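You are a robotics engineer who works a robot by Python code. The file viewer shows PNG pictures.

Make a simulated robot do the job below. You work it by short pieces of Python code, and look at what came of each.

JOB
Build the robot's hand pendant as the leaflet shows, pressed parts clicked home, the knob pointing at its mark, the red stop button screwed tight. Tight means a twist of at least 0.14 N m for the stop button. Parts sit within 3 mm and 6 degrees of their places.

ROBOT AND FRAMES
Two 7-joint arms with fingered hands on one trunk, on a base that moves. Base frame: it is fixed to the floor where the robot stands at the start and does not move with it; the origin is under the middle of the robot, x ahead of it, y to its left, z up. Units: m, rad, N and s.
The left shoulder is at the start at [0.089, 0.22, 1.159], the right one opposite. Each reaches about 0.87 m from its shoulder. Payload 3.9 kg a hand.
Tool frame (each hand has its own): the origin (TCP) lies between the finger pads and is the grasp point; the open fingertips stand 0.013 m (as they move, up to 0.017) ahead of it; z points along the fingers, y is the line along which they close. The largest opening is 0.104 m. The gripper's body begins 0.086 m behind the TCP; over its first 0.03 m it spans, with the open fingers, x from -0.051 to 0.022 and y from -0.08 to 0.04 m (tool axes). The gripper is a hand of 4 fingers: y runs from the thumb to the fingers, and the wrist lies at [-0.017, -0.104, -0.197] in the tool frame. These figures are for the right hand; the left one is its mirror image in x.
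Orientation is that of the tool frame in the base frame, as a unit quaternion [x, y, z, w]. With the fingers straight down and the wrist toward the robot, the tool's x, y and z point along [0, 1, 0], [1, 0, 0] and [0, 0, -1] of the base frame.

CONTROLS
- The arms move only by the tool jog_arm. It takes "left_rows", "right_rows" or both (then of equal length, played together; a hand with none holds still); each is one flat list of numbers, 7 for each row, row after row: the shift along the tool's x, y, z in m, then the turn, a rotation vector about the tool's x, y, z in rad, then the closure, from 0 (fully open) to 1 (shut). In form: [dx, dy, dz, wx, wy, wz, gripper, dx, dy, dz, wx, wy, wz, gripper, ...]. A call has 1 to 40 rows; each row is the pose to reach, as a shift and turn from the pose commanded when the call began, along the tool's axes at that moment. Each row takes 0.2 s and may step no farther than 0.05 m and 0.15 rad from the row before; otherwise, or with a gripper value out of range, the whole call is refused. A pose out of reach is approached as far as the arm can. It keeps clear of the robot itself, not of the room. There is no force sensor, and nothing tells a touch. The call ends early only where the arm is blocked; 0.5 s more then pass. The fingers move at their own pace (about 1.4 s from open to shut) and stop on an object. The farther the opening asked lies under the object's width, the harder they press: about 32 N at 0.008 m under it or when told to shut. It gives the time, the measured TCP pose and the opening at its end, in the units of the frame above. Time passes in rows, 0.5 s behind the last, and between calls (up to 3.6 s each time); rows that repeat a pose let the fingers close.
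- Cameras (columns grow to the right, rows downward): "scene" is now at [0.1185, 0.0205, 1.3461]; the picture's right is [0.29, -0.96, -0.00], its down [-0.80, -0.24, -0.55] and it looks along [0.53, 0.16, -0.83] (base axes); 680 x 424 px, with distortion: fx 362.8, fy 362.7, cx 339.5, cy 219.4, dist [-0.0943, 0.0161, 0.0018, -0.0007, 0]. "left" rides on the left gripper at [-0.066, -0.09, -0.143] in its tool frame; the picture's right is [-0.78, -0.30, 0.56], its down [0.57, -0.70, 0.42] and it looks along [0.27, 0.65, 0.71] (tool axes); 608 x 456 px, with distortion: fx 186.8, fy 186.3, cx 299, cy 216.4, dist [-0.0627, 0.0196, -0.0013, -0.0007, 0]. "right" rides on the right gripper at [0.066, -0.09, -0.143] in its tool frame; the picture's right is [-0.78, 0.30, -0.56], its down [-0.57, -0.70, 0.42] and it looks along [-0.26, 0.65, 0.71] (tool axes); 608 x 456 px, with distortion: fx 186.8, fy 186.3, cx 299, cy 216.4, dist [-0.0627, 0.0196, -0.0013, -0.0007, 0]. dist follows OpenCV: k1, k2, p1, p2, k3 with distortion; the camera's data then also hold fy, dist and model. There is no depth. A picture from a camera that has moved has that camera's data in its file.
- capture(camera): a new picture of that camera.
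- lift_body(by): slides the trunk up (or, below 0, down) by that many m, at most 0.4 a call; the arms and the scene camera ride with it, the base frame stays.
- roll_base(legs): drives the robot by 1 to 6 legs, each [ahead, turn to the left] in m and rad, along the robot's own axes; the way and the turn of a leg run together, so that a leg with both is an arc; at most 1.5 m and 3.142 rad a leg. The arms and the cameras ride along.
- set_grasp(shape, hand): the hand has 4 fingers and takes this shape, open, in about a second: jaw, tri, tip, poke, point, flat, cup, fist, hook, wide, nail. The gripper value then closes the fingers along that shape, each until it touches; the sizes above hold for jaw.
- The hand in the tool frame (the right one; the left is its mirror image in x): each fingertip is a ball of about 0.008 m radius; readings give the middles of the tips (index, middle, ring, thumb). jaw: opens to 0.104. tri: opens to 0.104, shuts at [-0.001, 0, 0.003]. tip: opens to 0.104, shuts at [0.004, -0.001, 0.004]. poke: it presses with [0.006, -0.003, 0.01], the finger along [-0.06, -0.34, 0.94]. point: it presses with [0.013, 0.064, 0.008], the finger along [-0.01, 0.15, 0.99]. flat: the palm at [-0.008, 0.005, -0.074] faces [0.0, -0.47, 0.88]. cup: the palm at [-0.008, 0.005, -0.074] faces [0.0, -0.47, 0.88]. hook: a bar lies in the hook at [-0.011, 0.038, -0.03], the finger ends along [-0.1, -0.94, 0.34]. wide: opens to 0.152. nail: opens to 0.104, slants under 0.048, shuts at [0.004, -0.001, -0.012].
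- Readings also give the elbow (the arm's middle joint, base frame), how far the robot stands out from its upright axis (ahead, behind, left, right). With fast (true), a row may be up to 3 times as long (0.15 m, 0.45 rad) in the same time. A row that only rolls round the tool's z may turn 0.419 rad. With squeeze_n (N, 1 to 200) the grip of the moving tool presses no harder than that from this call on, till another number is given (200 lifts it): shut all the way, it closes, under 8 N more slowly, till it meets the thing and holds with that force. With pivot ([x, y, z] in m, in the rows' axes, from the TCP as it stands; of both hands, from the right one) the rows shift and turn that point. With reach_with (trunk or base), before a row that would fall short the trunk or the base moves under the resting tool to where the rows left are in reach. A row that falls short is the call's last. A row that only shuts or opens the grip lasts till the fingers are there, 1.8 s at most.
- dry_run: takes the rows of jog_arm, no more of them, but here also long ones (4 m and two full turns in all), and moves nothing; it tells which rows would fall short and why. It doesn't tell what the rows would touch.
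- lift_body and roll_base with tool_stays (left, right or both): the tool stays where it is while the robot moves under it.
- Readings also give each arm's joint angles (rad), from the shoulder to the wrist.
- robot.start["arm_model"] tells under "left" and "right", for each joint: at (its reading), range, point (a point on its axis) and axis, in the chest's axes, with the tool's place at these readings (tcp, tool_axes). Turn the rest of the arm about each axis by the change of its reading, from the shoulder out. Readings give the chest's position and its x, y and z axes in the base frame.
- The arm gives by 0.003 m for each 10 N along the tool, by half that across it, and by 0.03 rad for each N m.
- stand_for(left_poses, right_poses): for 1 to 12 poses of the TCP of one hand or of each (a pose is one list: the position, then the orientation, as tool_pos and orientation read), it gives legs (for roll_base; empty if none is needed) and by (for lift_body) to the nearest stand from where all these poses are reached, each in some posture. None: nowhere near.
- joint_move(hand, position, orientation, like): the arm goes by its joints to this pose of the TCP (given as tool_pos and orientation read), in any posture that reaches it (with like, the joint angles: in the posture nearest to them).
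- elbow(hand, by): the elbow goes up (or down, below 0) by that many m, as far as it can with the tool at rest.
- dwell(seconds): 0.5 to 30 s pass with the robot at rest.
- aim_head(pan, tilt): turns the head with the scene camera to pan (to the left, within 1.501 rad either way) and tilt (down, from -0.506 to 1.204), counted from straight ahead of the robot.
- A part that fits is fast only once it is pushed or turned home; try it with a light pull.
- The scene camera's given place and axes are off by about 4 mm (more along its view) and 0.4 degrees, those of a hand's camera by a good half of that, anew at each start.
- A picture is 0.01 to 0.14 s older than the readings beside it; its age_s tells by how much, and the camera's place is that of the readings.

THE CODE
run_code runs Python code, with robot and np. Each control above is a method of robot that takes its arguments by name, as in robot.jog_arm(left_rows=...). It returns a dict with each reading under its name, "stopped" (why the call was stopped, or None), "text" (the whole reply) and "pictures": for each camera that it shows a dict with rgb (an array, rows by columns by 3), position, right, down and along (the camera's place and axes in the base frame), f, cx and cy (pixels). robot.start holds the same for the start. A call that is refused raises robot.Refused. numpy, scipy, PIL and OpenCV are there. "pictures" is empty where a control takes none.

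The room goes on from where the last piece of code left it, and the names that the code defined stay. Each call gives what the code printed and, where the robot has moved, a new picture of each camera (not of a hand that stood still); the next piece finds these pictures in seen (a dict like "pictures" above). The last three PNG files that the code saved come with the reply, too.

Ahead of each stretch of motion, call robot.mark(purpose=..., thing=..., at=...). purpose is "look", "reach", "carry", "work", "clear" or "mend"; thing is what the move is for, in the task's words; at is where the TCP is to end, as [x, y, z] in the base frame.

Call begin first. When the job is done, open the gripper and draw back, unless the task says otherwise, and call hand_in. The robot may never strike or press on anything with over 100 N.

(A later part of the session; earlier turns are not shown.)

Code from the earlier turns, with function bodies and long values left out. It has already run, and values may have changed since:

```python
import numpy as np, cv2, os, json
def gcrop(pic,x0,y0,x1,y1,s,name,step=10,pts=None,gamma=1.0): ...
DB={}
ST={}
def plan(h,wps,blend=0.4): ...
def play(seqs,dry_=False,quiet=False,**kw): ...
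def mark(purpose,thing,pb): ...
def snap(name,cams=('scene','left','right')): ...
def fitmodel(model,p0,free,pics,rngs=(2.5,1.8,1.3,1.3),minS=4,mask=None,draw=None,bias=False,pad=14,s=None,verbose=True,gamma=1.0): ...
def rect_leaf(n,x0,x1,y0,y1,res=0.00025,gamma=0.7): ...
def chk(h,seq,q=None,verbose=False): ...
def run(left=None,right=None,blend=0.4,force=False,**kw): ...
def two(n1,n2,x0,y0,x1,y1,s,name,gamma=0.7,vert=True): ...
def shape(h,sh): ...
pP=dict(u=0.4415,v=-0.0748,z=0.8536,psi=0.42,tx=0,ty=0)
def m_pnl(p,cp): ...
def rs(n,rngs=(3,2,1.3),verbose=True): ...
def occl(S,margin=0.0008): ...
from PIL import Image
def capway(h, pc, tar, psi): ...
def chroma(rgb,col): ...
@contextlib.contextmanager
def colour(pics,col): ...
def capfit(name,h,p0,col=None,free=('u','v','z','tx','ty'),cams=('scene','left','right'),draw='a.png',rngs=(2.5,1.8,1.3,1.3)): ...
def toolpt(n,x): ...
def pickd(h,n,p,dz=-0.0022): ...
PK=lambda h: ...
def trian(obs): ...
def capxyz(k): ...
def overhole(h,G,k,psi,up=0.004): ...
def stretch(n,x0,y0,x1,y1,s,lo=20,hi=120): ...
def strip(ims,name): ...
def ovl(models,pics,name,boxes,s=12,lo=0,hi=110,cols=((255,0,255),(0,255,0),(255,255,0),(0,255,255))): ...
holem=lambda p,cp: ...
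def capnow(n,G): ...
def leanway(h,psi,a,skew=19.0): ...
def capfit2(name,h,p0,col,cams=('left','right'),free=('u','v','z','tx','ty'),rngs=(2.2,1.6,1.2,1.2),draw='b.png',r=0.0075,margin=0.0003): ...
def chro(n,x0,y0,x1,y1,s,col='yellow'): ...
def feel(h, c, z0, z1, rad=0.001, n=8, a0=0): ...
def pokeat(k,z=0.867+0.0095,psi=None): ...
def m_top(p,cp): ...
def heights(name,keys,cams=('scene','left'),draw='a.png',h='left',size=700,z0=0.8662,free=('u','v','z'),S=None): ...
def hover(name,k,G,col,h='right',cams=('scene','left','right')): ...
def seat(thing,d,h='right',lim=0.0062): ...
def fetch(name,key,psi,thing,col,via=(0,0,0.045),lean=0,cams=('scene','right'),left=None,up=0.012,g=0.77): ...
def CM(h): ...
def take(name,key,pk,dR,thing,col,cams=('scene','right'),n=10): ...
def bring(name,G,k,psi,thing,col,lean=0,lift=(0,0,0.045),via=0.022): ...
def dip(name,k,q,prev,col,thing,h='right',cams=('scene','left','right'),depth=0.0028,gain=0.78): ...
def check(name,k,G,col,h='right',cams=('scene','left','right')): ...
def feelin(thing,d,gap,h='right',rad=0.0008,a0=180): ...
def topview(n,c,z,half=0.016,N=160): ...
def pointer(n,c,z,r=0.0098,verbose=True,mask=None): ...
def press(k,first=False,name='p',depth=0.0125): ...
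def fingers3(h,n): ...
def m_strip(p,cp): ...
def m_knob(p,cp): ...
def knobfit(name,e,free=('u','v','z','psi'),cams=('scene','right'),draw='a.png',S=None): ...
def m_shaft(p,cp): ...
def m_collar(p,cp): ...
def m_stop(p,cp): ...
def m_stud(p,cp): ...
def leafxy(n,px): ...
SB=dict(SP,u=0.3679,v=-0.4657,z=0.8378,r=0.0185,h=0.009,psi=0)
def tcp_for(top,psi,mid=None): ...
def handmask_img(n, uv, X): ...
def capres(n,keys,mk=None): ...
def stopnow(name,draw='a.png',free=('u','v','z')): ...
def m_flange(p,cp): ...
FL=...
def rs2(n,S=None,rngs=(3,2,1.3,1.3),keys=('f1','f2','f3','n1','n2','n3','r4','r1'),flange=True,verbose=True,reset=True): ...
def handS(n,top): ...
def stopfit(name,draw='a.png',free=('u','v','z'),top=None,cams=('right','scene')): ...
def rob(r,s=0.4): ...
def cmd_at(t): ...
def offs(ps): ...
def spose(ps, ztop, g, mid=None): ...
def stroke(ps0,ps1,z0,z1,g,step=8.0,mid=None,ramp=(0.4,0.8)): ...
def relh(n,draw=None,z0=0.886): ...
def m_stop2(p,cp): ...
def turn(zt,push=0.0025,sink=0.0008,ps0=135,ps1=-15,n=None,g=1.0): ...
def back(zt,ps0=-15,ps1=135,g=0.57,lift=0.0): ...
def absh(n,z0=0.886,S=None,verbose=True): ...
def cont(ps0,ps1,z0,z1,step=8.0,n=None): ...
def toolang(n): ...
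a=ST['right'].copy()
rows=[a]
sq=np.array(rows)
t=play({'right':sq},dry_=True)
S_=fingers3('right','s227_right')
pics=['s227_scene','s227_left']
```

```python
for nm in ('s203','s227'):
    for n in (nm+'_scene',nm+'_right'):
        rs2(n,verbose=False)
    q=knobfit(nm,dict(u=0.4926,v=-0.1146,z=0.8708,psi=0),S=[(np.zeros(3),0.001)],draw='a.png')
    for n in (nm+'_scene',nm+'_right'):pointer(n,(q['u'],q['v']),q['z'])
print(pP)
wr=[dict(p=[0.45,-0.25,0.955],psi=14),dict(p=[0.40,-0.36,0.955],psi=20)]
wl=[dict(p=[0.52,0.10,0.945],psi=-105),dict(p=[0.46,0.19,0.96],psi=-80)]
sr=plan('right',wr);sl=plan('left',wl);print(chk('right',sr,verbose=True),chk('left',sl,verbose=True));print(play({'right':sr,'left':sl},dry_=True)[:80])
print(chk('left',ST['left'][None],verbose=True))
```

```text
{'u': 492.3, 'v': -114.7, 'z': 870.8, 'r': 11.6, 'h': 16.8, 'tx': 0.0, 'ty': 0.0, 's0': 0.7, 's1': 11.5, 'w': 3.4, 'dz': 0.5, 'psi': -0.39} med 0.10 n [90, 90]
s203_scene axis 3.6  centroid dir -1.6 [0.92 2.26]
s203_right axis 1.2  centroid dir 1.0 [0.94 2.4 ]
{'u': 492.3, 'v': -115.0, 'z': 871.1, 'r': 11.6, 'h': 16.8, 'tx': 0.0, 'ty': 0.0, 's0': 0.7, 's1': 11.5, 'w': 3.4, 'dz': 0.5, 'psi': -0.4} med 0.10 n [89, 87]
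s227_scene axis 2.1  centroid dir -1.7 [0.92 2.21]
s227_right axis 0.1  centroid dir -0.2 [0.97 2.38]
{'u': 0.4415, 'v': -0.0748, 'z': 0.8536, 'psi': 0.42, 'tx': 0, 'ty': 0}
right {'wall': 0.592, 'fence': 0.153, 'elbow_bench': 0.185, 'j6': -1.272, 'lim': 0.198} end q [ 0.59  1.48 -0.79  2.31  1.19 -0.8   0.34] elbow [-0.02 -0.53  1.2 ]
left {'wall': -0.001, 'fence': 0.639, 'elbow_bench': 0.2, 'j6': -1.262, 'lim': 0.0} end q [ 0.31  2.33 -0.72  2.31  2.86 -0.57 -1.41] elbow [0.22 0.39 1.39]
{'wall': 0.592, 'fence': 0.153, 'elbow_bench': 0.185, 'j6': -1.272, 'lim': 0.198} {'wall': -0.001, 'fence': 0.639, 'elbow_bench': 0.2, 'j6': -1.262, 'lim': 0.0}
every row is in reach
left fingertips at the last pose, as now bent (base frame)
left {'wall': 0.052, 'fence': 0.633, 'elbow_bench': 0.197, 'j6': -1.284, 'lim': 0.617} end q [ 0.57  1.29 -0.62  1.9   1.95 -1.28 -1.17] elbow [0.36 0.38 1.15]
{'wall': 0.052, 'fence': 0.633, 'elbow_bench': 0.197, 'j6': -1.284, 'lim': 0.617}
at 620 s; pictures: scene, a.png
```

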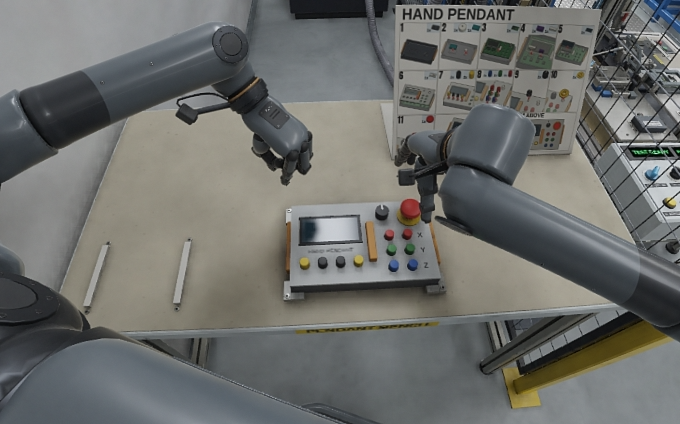

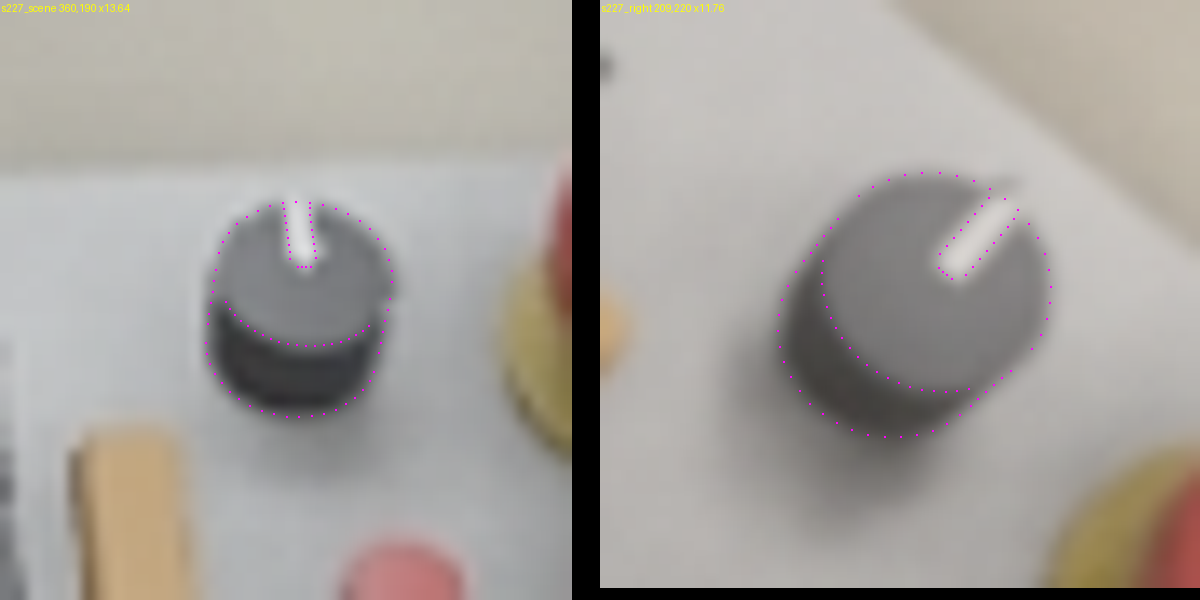

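```python
wr=[dict(p=[0.46,-0.25,0.95],psi=18),dict(p=[0.42,-0.38,0.94],psi=30)]
wl=[dict(p=[0.56,0.05,0.965],psi=-120,t=0.9)]
sr=plan('right',wr);sl=plan('left',wl);mr=chk('right',sr,verbose=True);ml=chk('left',sl,verbose=True)
assert ml['wall']>0.045 and ml['lim']>0.3 and mr['lim']>0.15
mark('clear','hand pendant',sr[-1,:3])
r=run(left=wl,right=wr)
snap('s228')
gcrop(DB['s228_scene'],270,170,460,310,6,'b.png',gamma=0.9)
Image.fromarray(DB['s228_right']['rgb']).resize((1216,912),Image.BICUBIC).save('a.png')
```

```text
right {'wall': 0.594, 'fence': 0.127, 'elbow_bench': 0.186, 'j6': -1.264, 'lim': 0.291} end q [ 0.67  1.42 -0.84  2.14  1.43 -0.79 -0.04] elbow [-0.   -0.53  1.19]
left {'wall': 0.052, 'fence': 0.633, 'elbow_bench': 0.199, 'j6': -1.384, 'lim': 0.619} end q [ 0.66  1.3  -0.58  1.84  2.01 -1.38 -1.14] elbow [0.37 0.37 1.17]
left t 622.8 tcp [0.5602 0.0491 0.9664] psi -120.2 off mm [ 0.2 -0.9  1.4] deg [ 0.05  0.1  -0.23] gap 0.0 stopped None
right t 622.8 tcp [ 0.4185 -0.3812  0.9443] psi 29.7 off mm [-1.5 -1.2  4.3] deg [ 0.17 -0.15 -0.3 ] gap 0.0966 stopped None
at 623 s; pictures: scene, right, left, b.png, a.png
```

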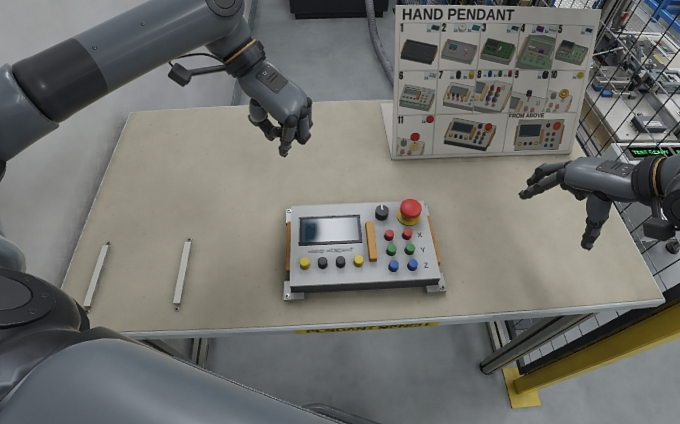

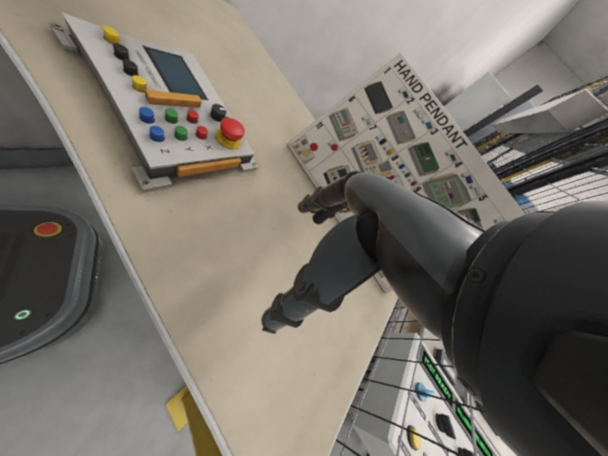

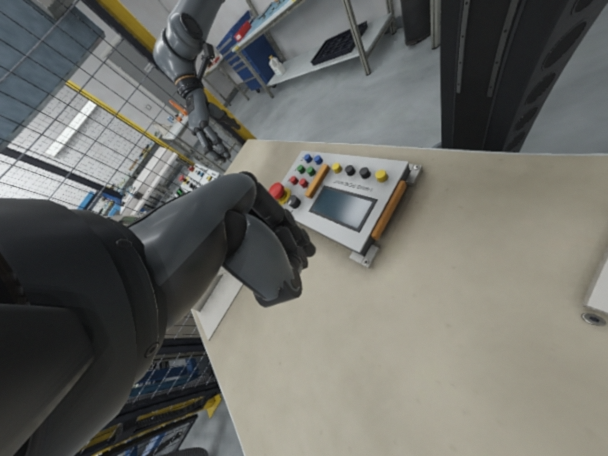

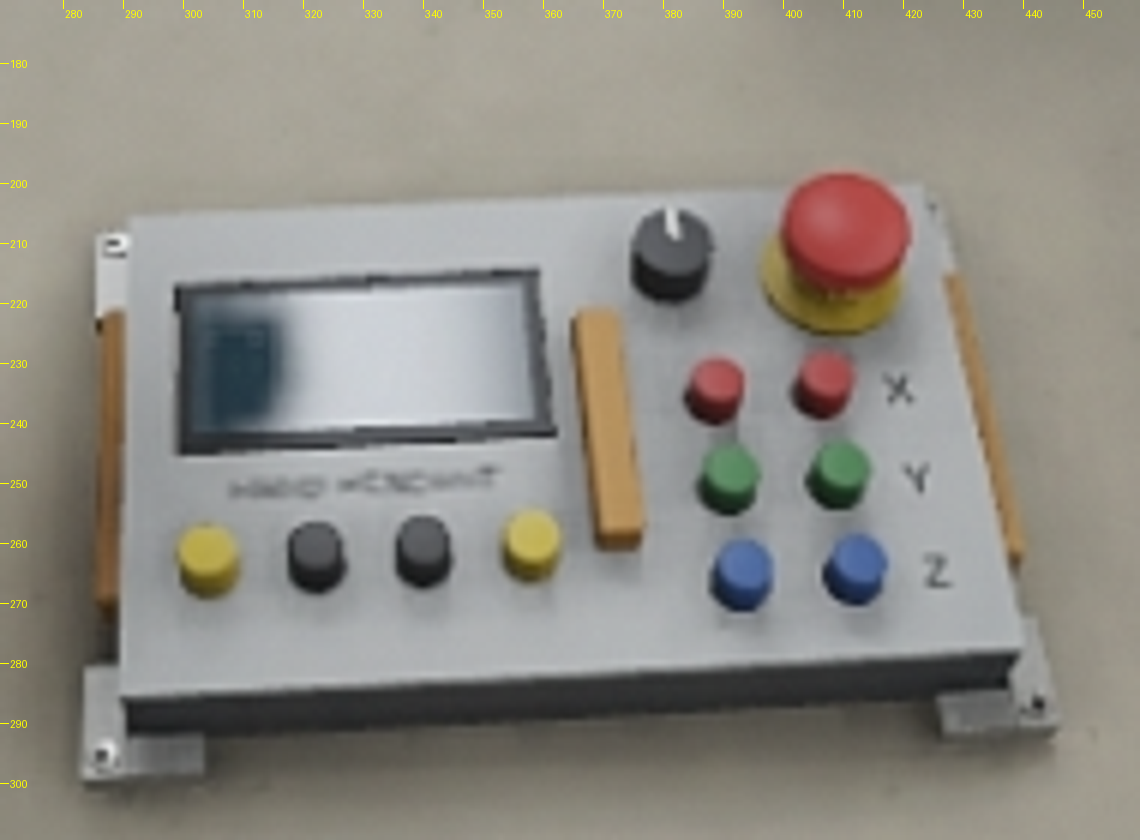

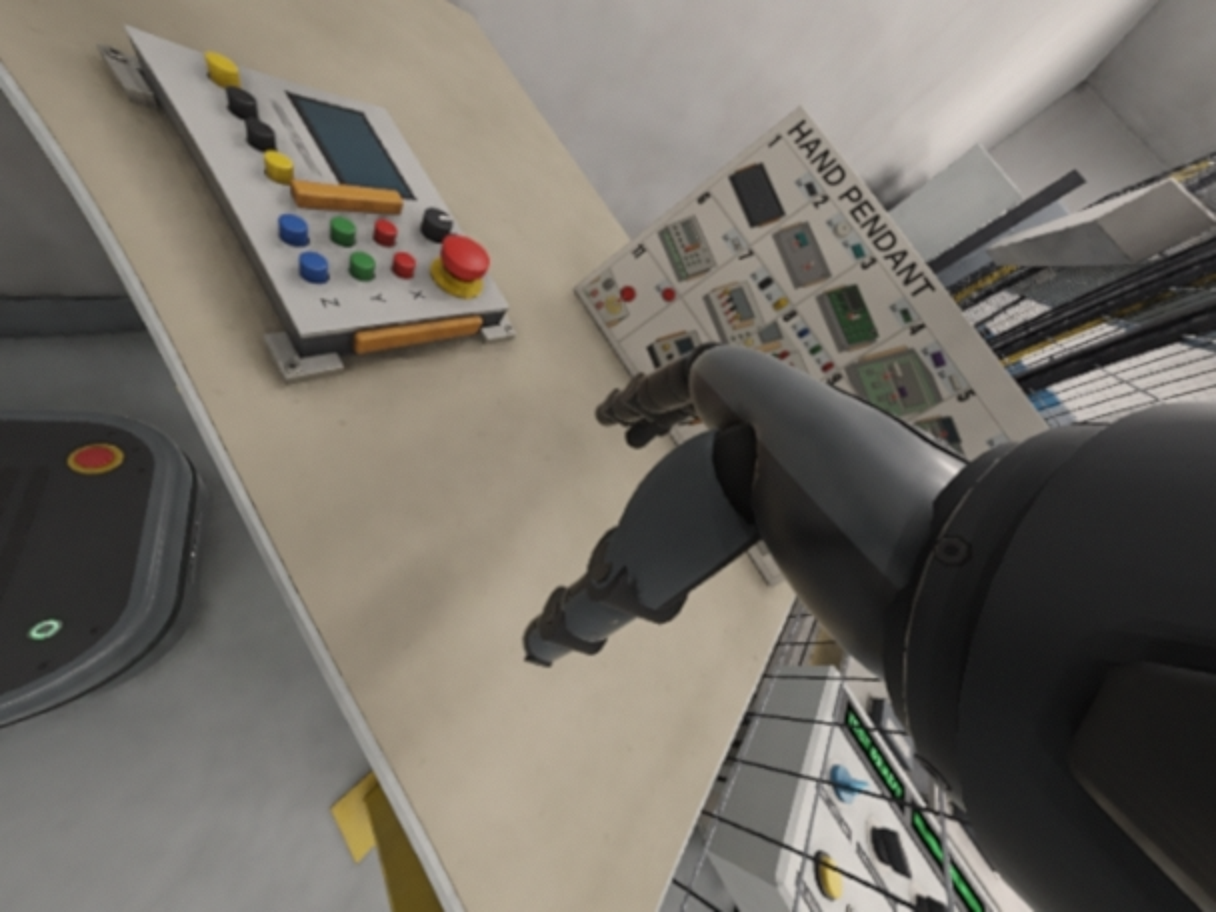

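```python
mark('clear','hand pendant',ST['left'][:3])
shape('left','jaw')
snap('s229')
pics=['s229_scene','s229_right','s229_left']
for n in pics: rs(n)
with colour(pics,'red'):
    b=fitmodel(m_stop,dict(SB,u=0.4885,v=-0.1648,z=0.882,_top=None),['u','v','z'],pics[:2],rngs=(2,1.5,1.3))
b.pop('_top');b2=fitmodel(m_stop,b,['u','v','z','tx','ty'],pics[:2],rngs=(1.5,1.3))
with colour(pics,'yellow'):
    f=fitmodel(m_flange,FL,['u','v','z'],pics[:2],rngs=(2,1.5,1.3),mask=occl([(np.array([b['u'],b['v'],0.8775]),0.019)]))
q=knobfit('s229',dict(u=0.4926,v=-0.1146,z=0.8708,psi=0),S=[(np.zeros(3),0.001)],draw=None)
Q=heights('s229',['r1','r2','r3','r4','n1','n2','n3','f1','f2','f3'],cams=('scene','left','right'),h='right',S=[(np.zeros(3),0.001)],z0=0.8657,draw=None)
gcrop(DB['s229_right'],125,85,265,200,8,'a.png',gamma=0.8)
a_=leafxy('s229_scene',[440,112]);b_=leafxy('s229_scene',[575,155])
im=rect_leaf('s229_scene',0.09,0.425,0.0,0.10,res=0.00025);Image.fromarray(im).save('b.png')
```

```text
jaw [[-12.5, 55.7, 3.8], [10.8, 55.8, 3.7], [33.8, 51.6, 2.0], [-0.3, -57.1, 2.1]]
resect s229_scene [-0.3 -0.2 -0.1 -0.8 -0.4 -2.3] n 130 med 0.20
resect s229_right [-0.3 -0.7  1.1  2.6 -1.  -2.5] n 114 med 0.17
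resect s229_left [ 0.6 -1.1  0.6  1.   0.7 -0.8] n 128 med 0.10
{'u': 487.4, 'v': -164.7, 'z': 882.9, 'r': 18.5, 'h': 9.0, 'tx': 0.0, 'ty': 0.0, 'psi': 0.0} med 0.11 n [37, 48]
{'u': 487.4, 'v': -164.7, 'z': 882.9, 'r': 18.5, 'h': 9.0, 'tx': 0.5, 'ty': 1.0, 'psi': 0.0} med 0.12 n [70, 69]
{'u': 487.9, 'v': -164.2, 'z': 863.8, 'r': 13.8, 'ri': 6.8, 'R': 21.9, 'h': 7.4, 'H': 7.8, 'tx': 0.0, 'ty': 0.0} med 0.10 n [35, 36]
{'u': 491.8, 'v': -114.7, 'z': 870.7, 'r': 11.6, 'h': 16.8, 'tx': 0.0, 'ty': 0.0, 's0': 0.7, 's1': 11.5, 'w': 3.4, 'dz': 0.5, 'psi': -2.01} med 0.10 n [89, 78]
r1 {'u': 397.9, 'v': -64.8, 'z': 866.0, 'r': 7.4} med 0.20 n [26, 25, 19]
r2 {'u': 397.9, 'v': -35.1, 'z': 866.0, 'r': 7.4} med 0.20 n [26, 26, 24]
r3 {'u': 397.8, 'v': -5.4, 'z': 866.0, 'r': 7.4} med 0.18 n [27, 26, 26]
r4 {'u': 397.9, 'v': 24.8, 'z': 865.9, 'r': 7.4} med 0.17 n [26, 25, 18]
n1 {'u': 445.6, 'v': -122.9, 'z': 866.0, 'r': 7.4} med 0.10 n [28, 28, 28]
n2 {'u': 415.8, 'v': -122.9, 'z': 866.0, 'r': 7.4} med 0.11 n [28, 28, 28]
n3 {'u': 386.1, 'v': -122.9, 'z': 865.7, 'r': 7.4} med 0.20 n [26, 28, 27]
f1 {'u': 446.0, 'v': -154.9, 'z': 865.5, 'r': 7.4} med 0.19 n [28, 28, 28]
f2 {'u': 416.1, 'v': -155.0, 'z': 865.7, 'r': 7.4} med 0.10 n [28, 28, 28]
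f3 {'u': 386.1, 'v': -155.0, 'z': 865.8, 'r': 7.4} med 0.10 n [28, 28, 25]
at 624 s; pictures: scene, left, a.png, b.png
```

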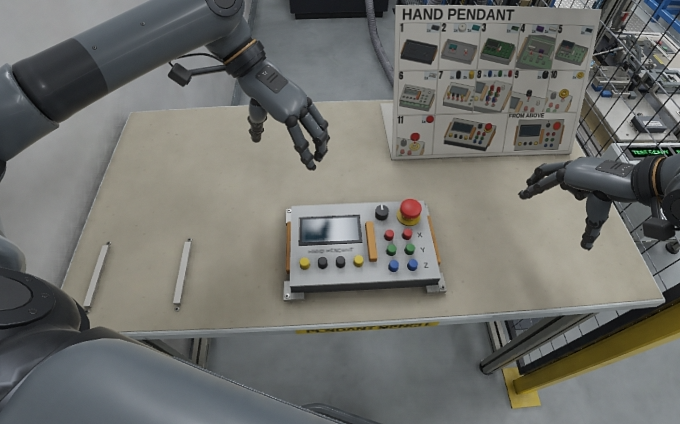

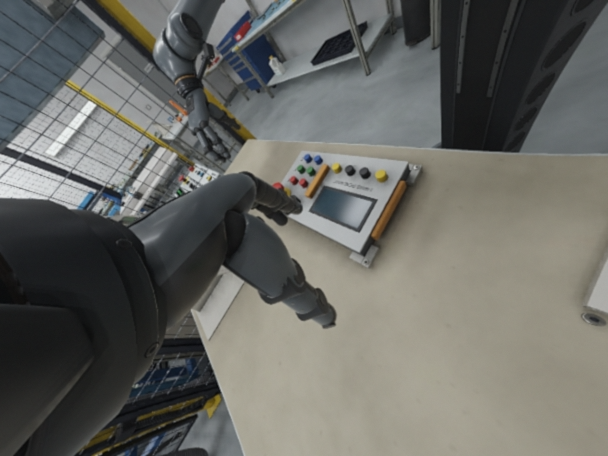

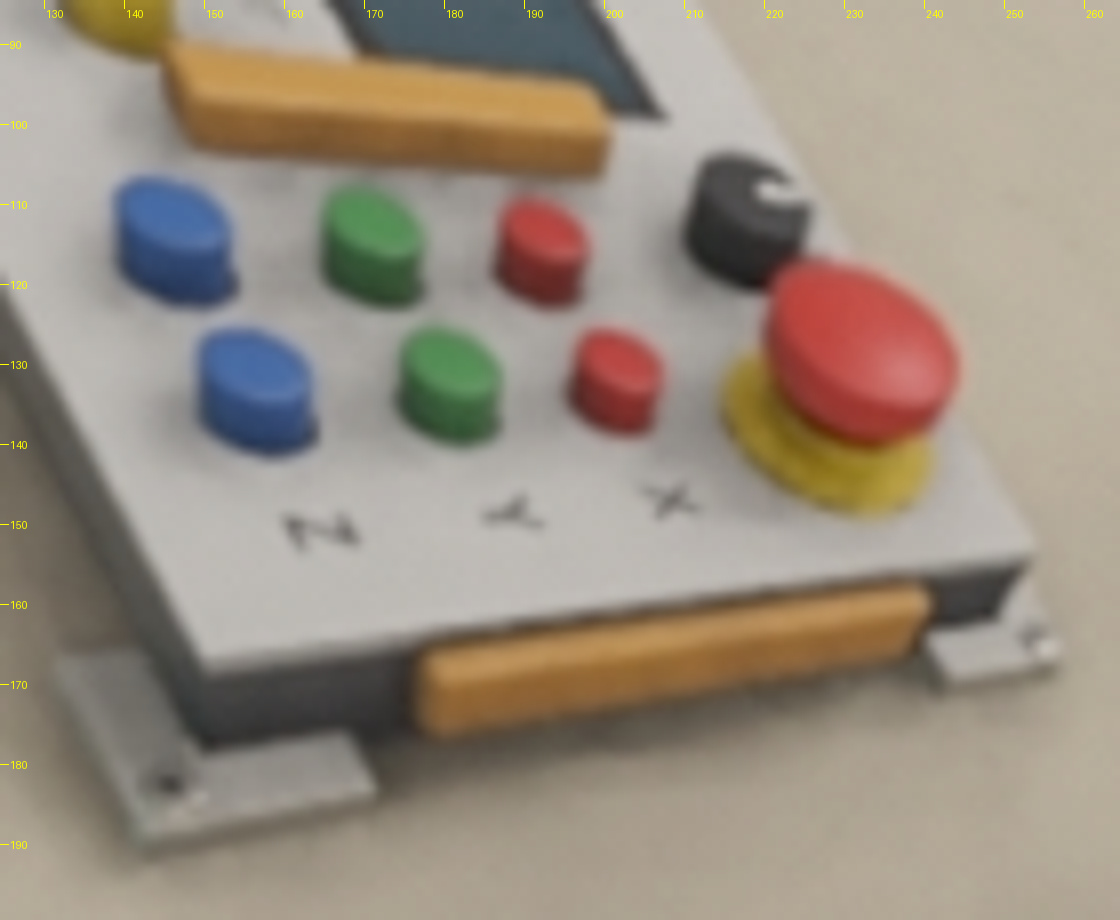

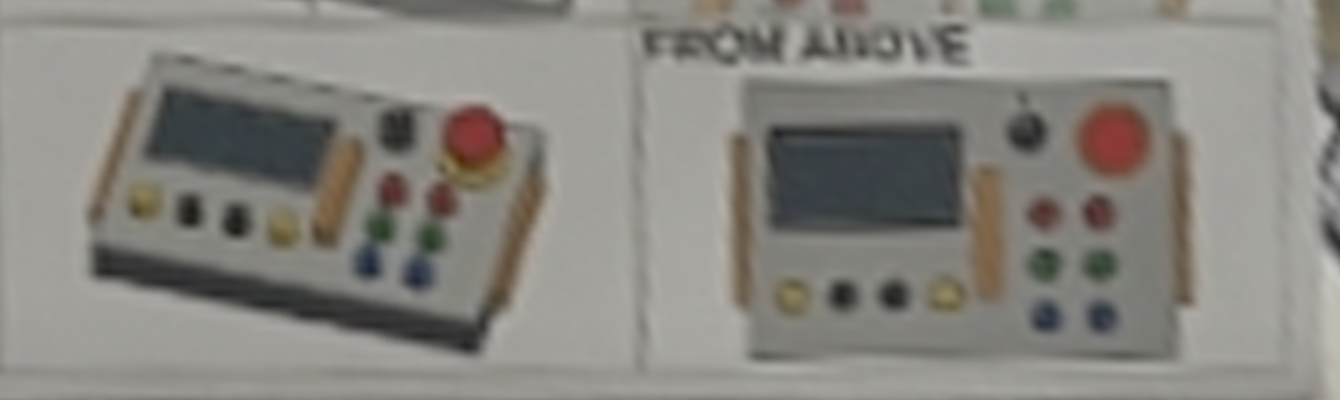

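Request:
hand_in()

```text
Handed in.
```

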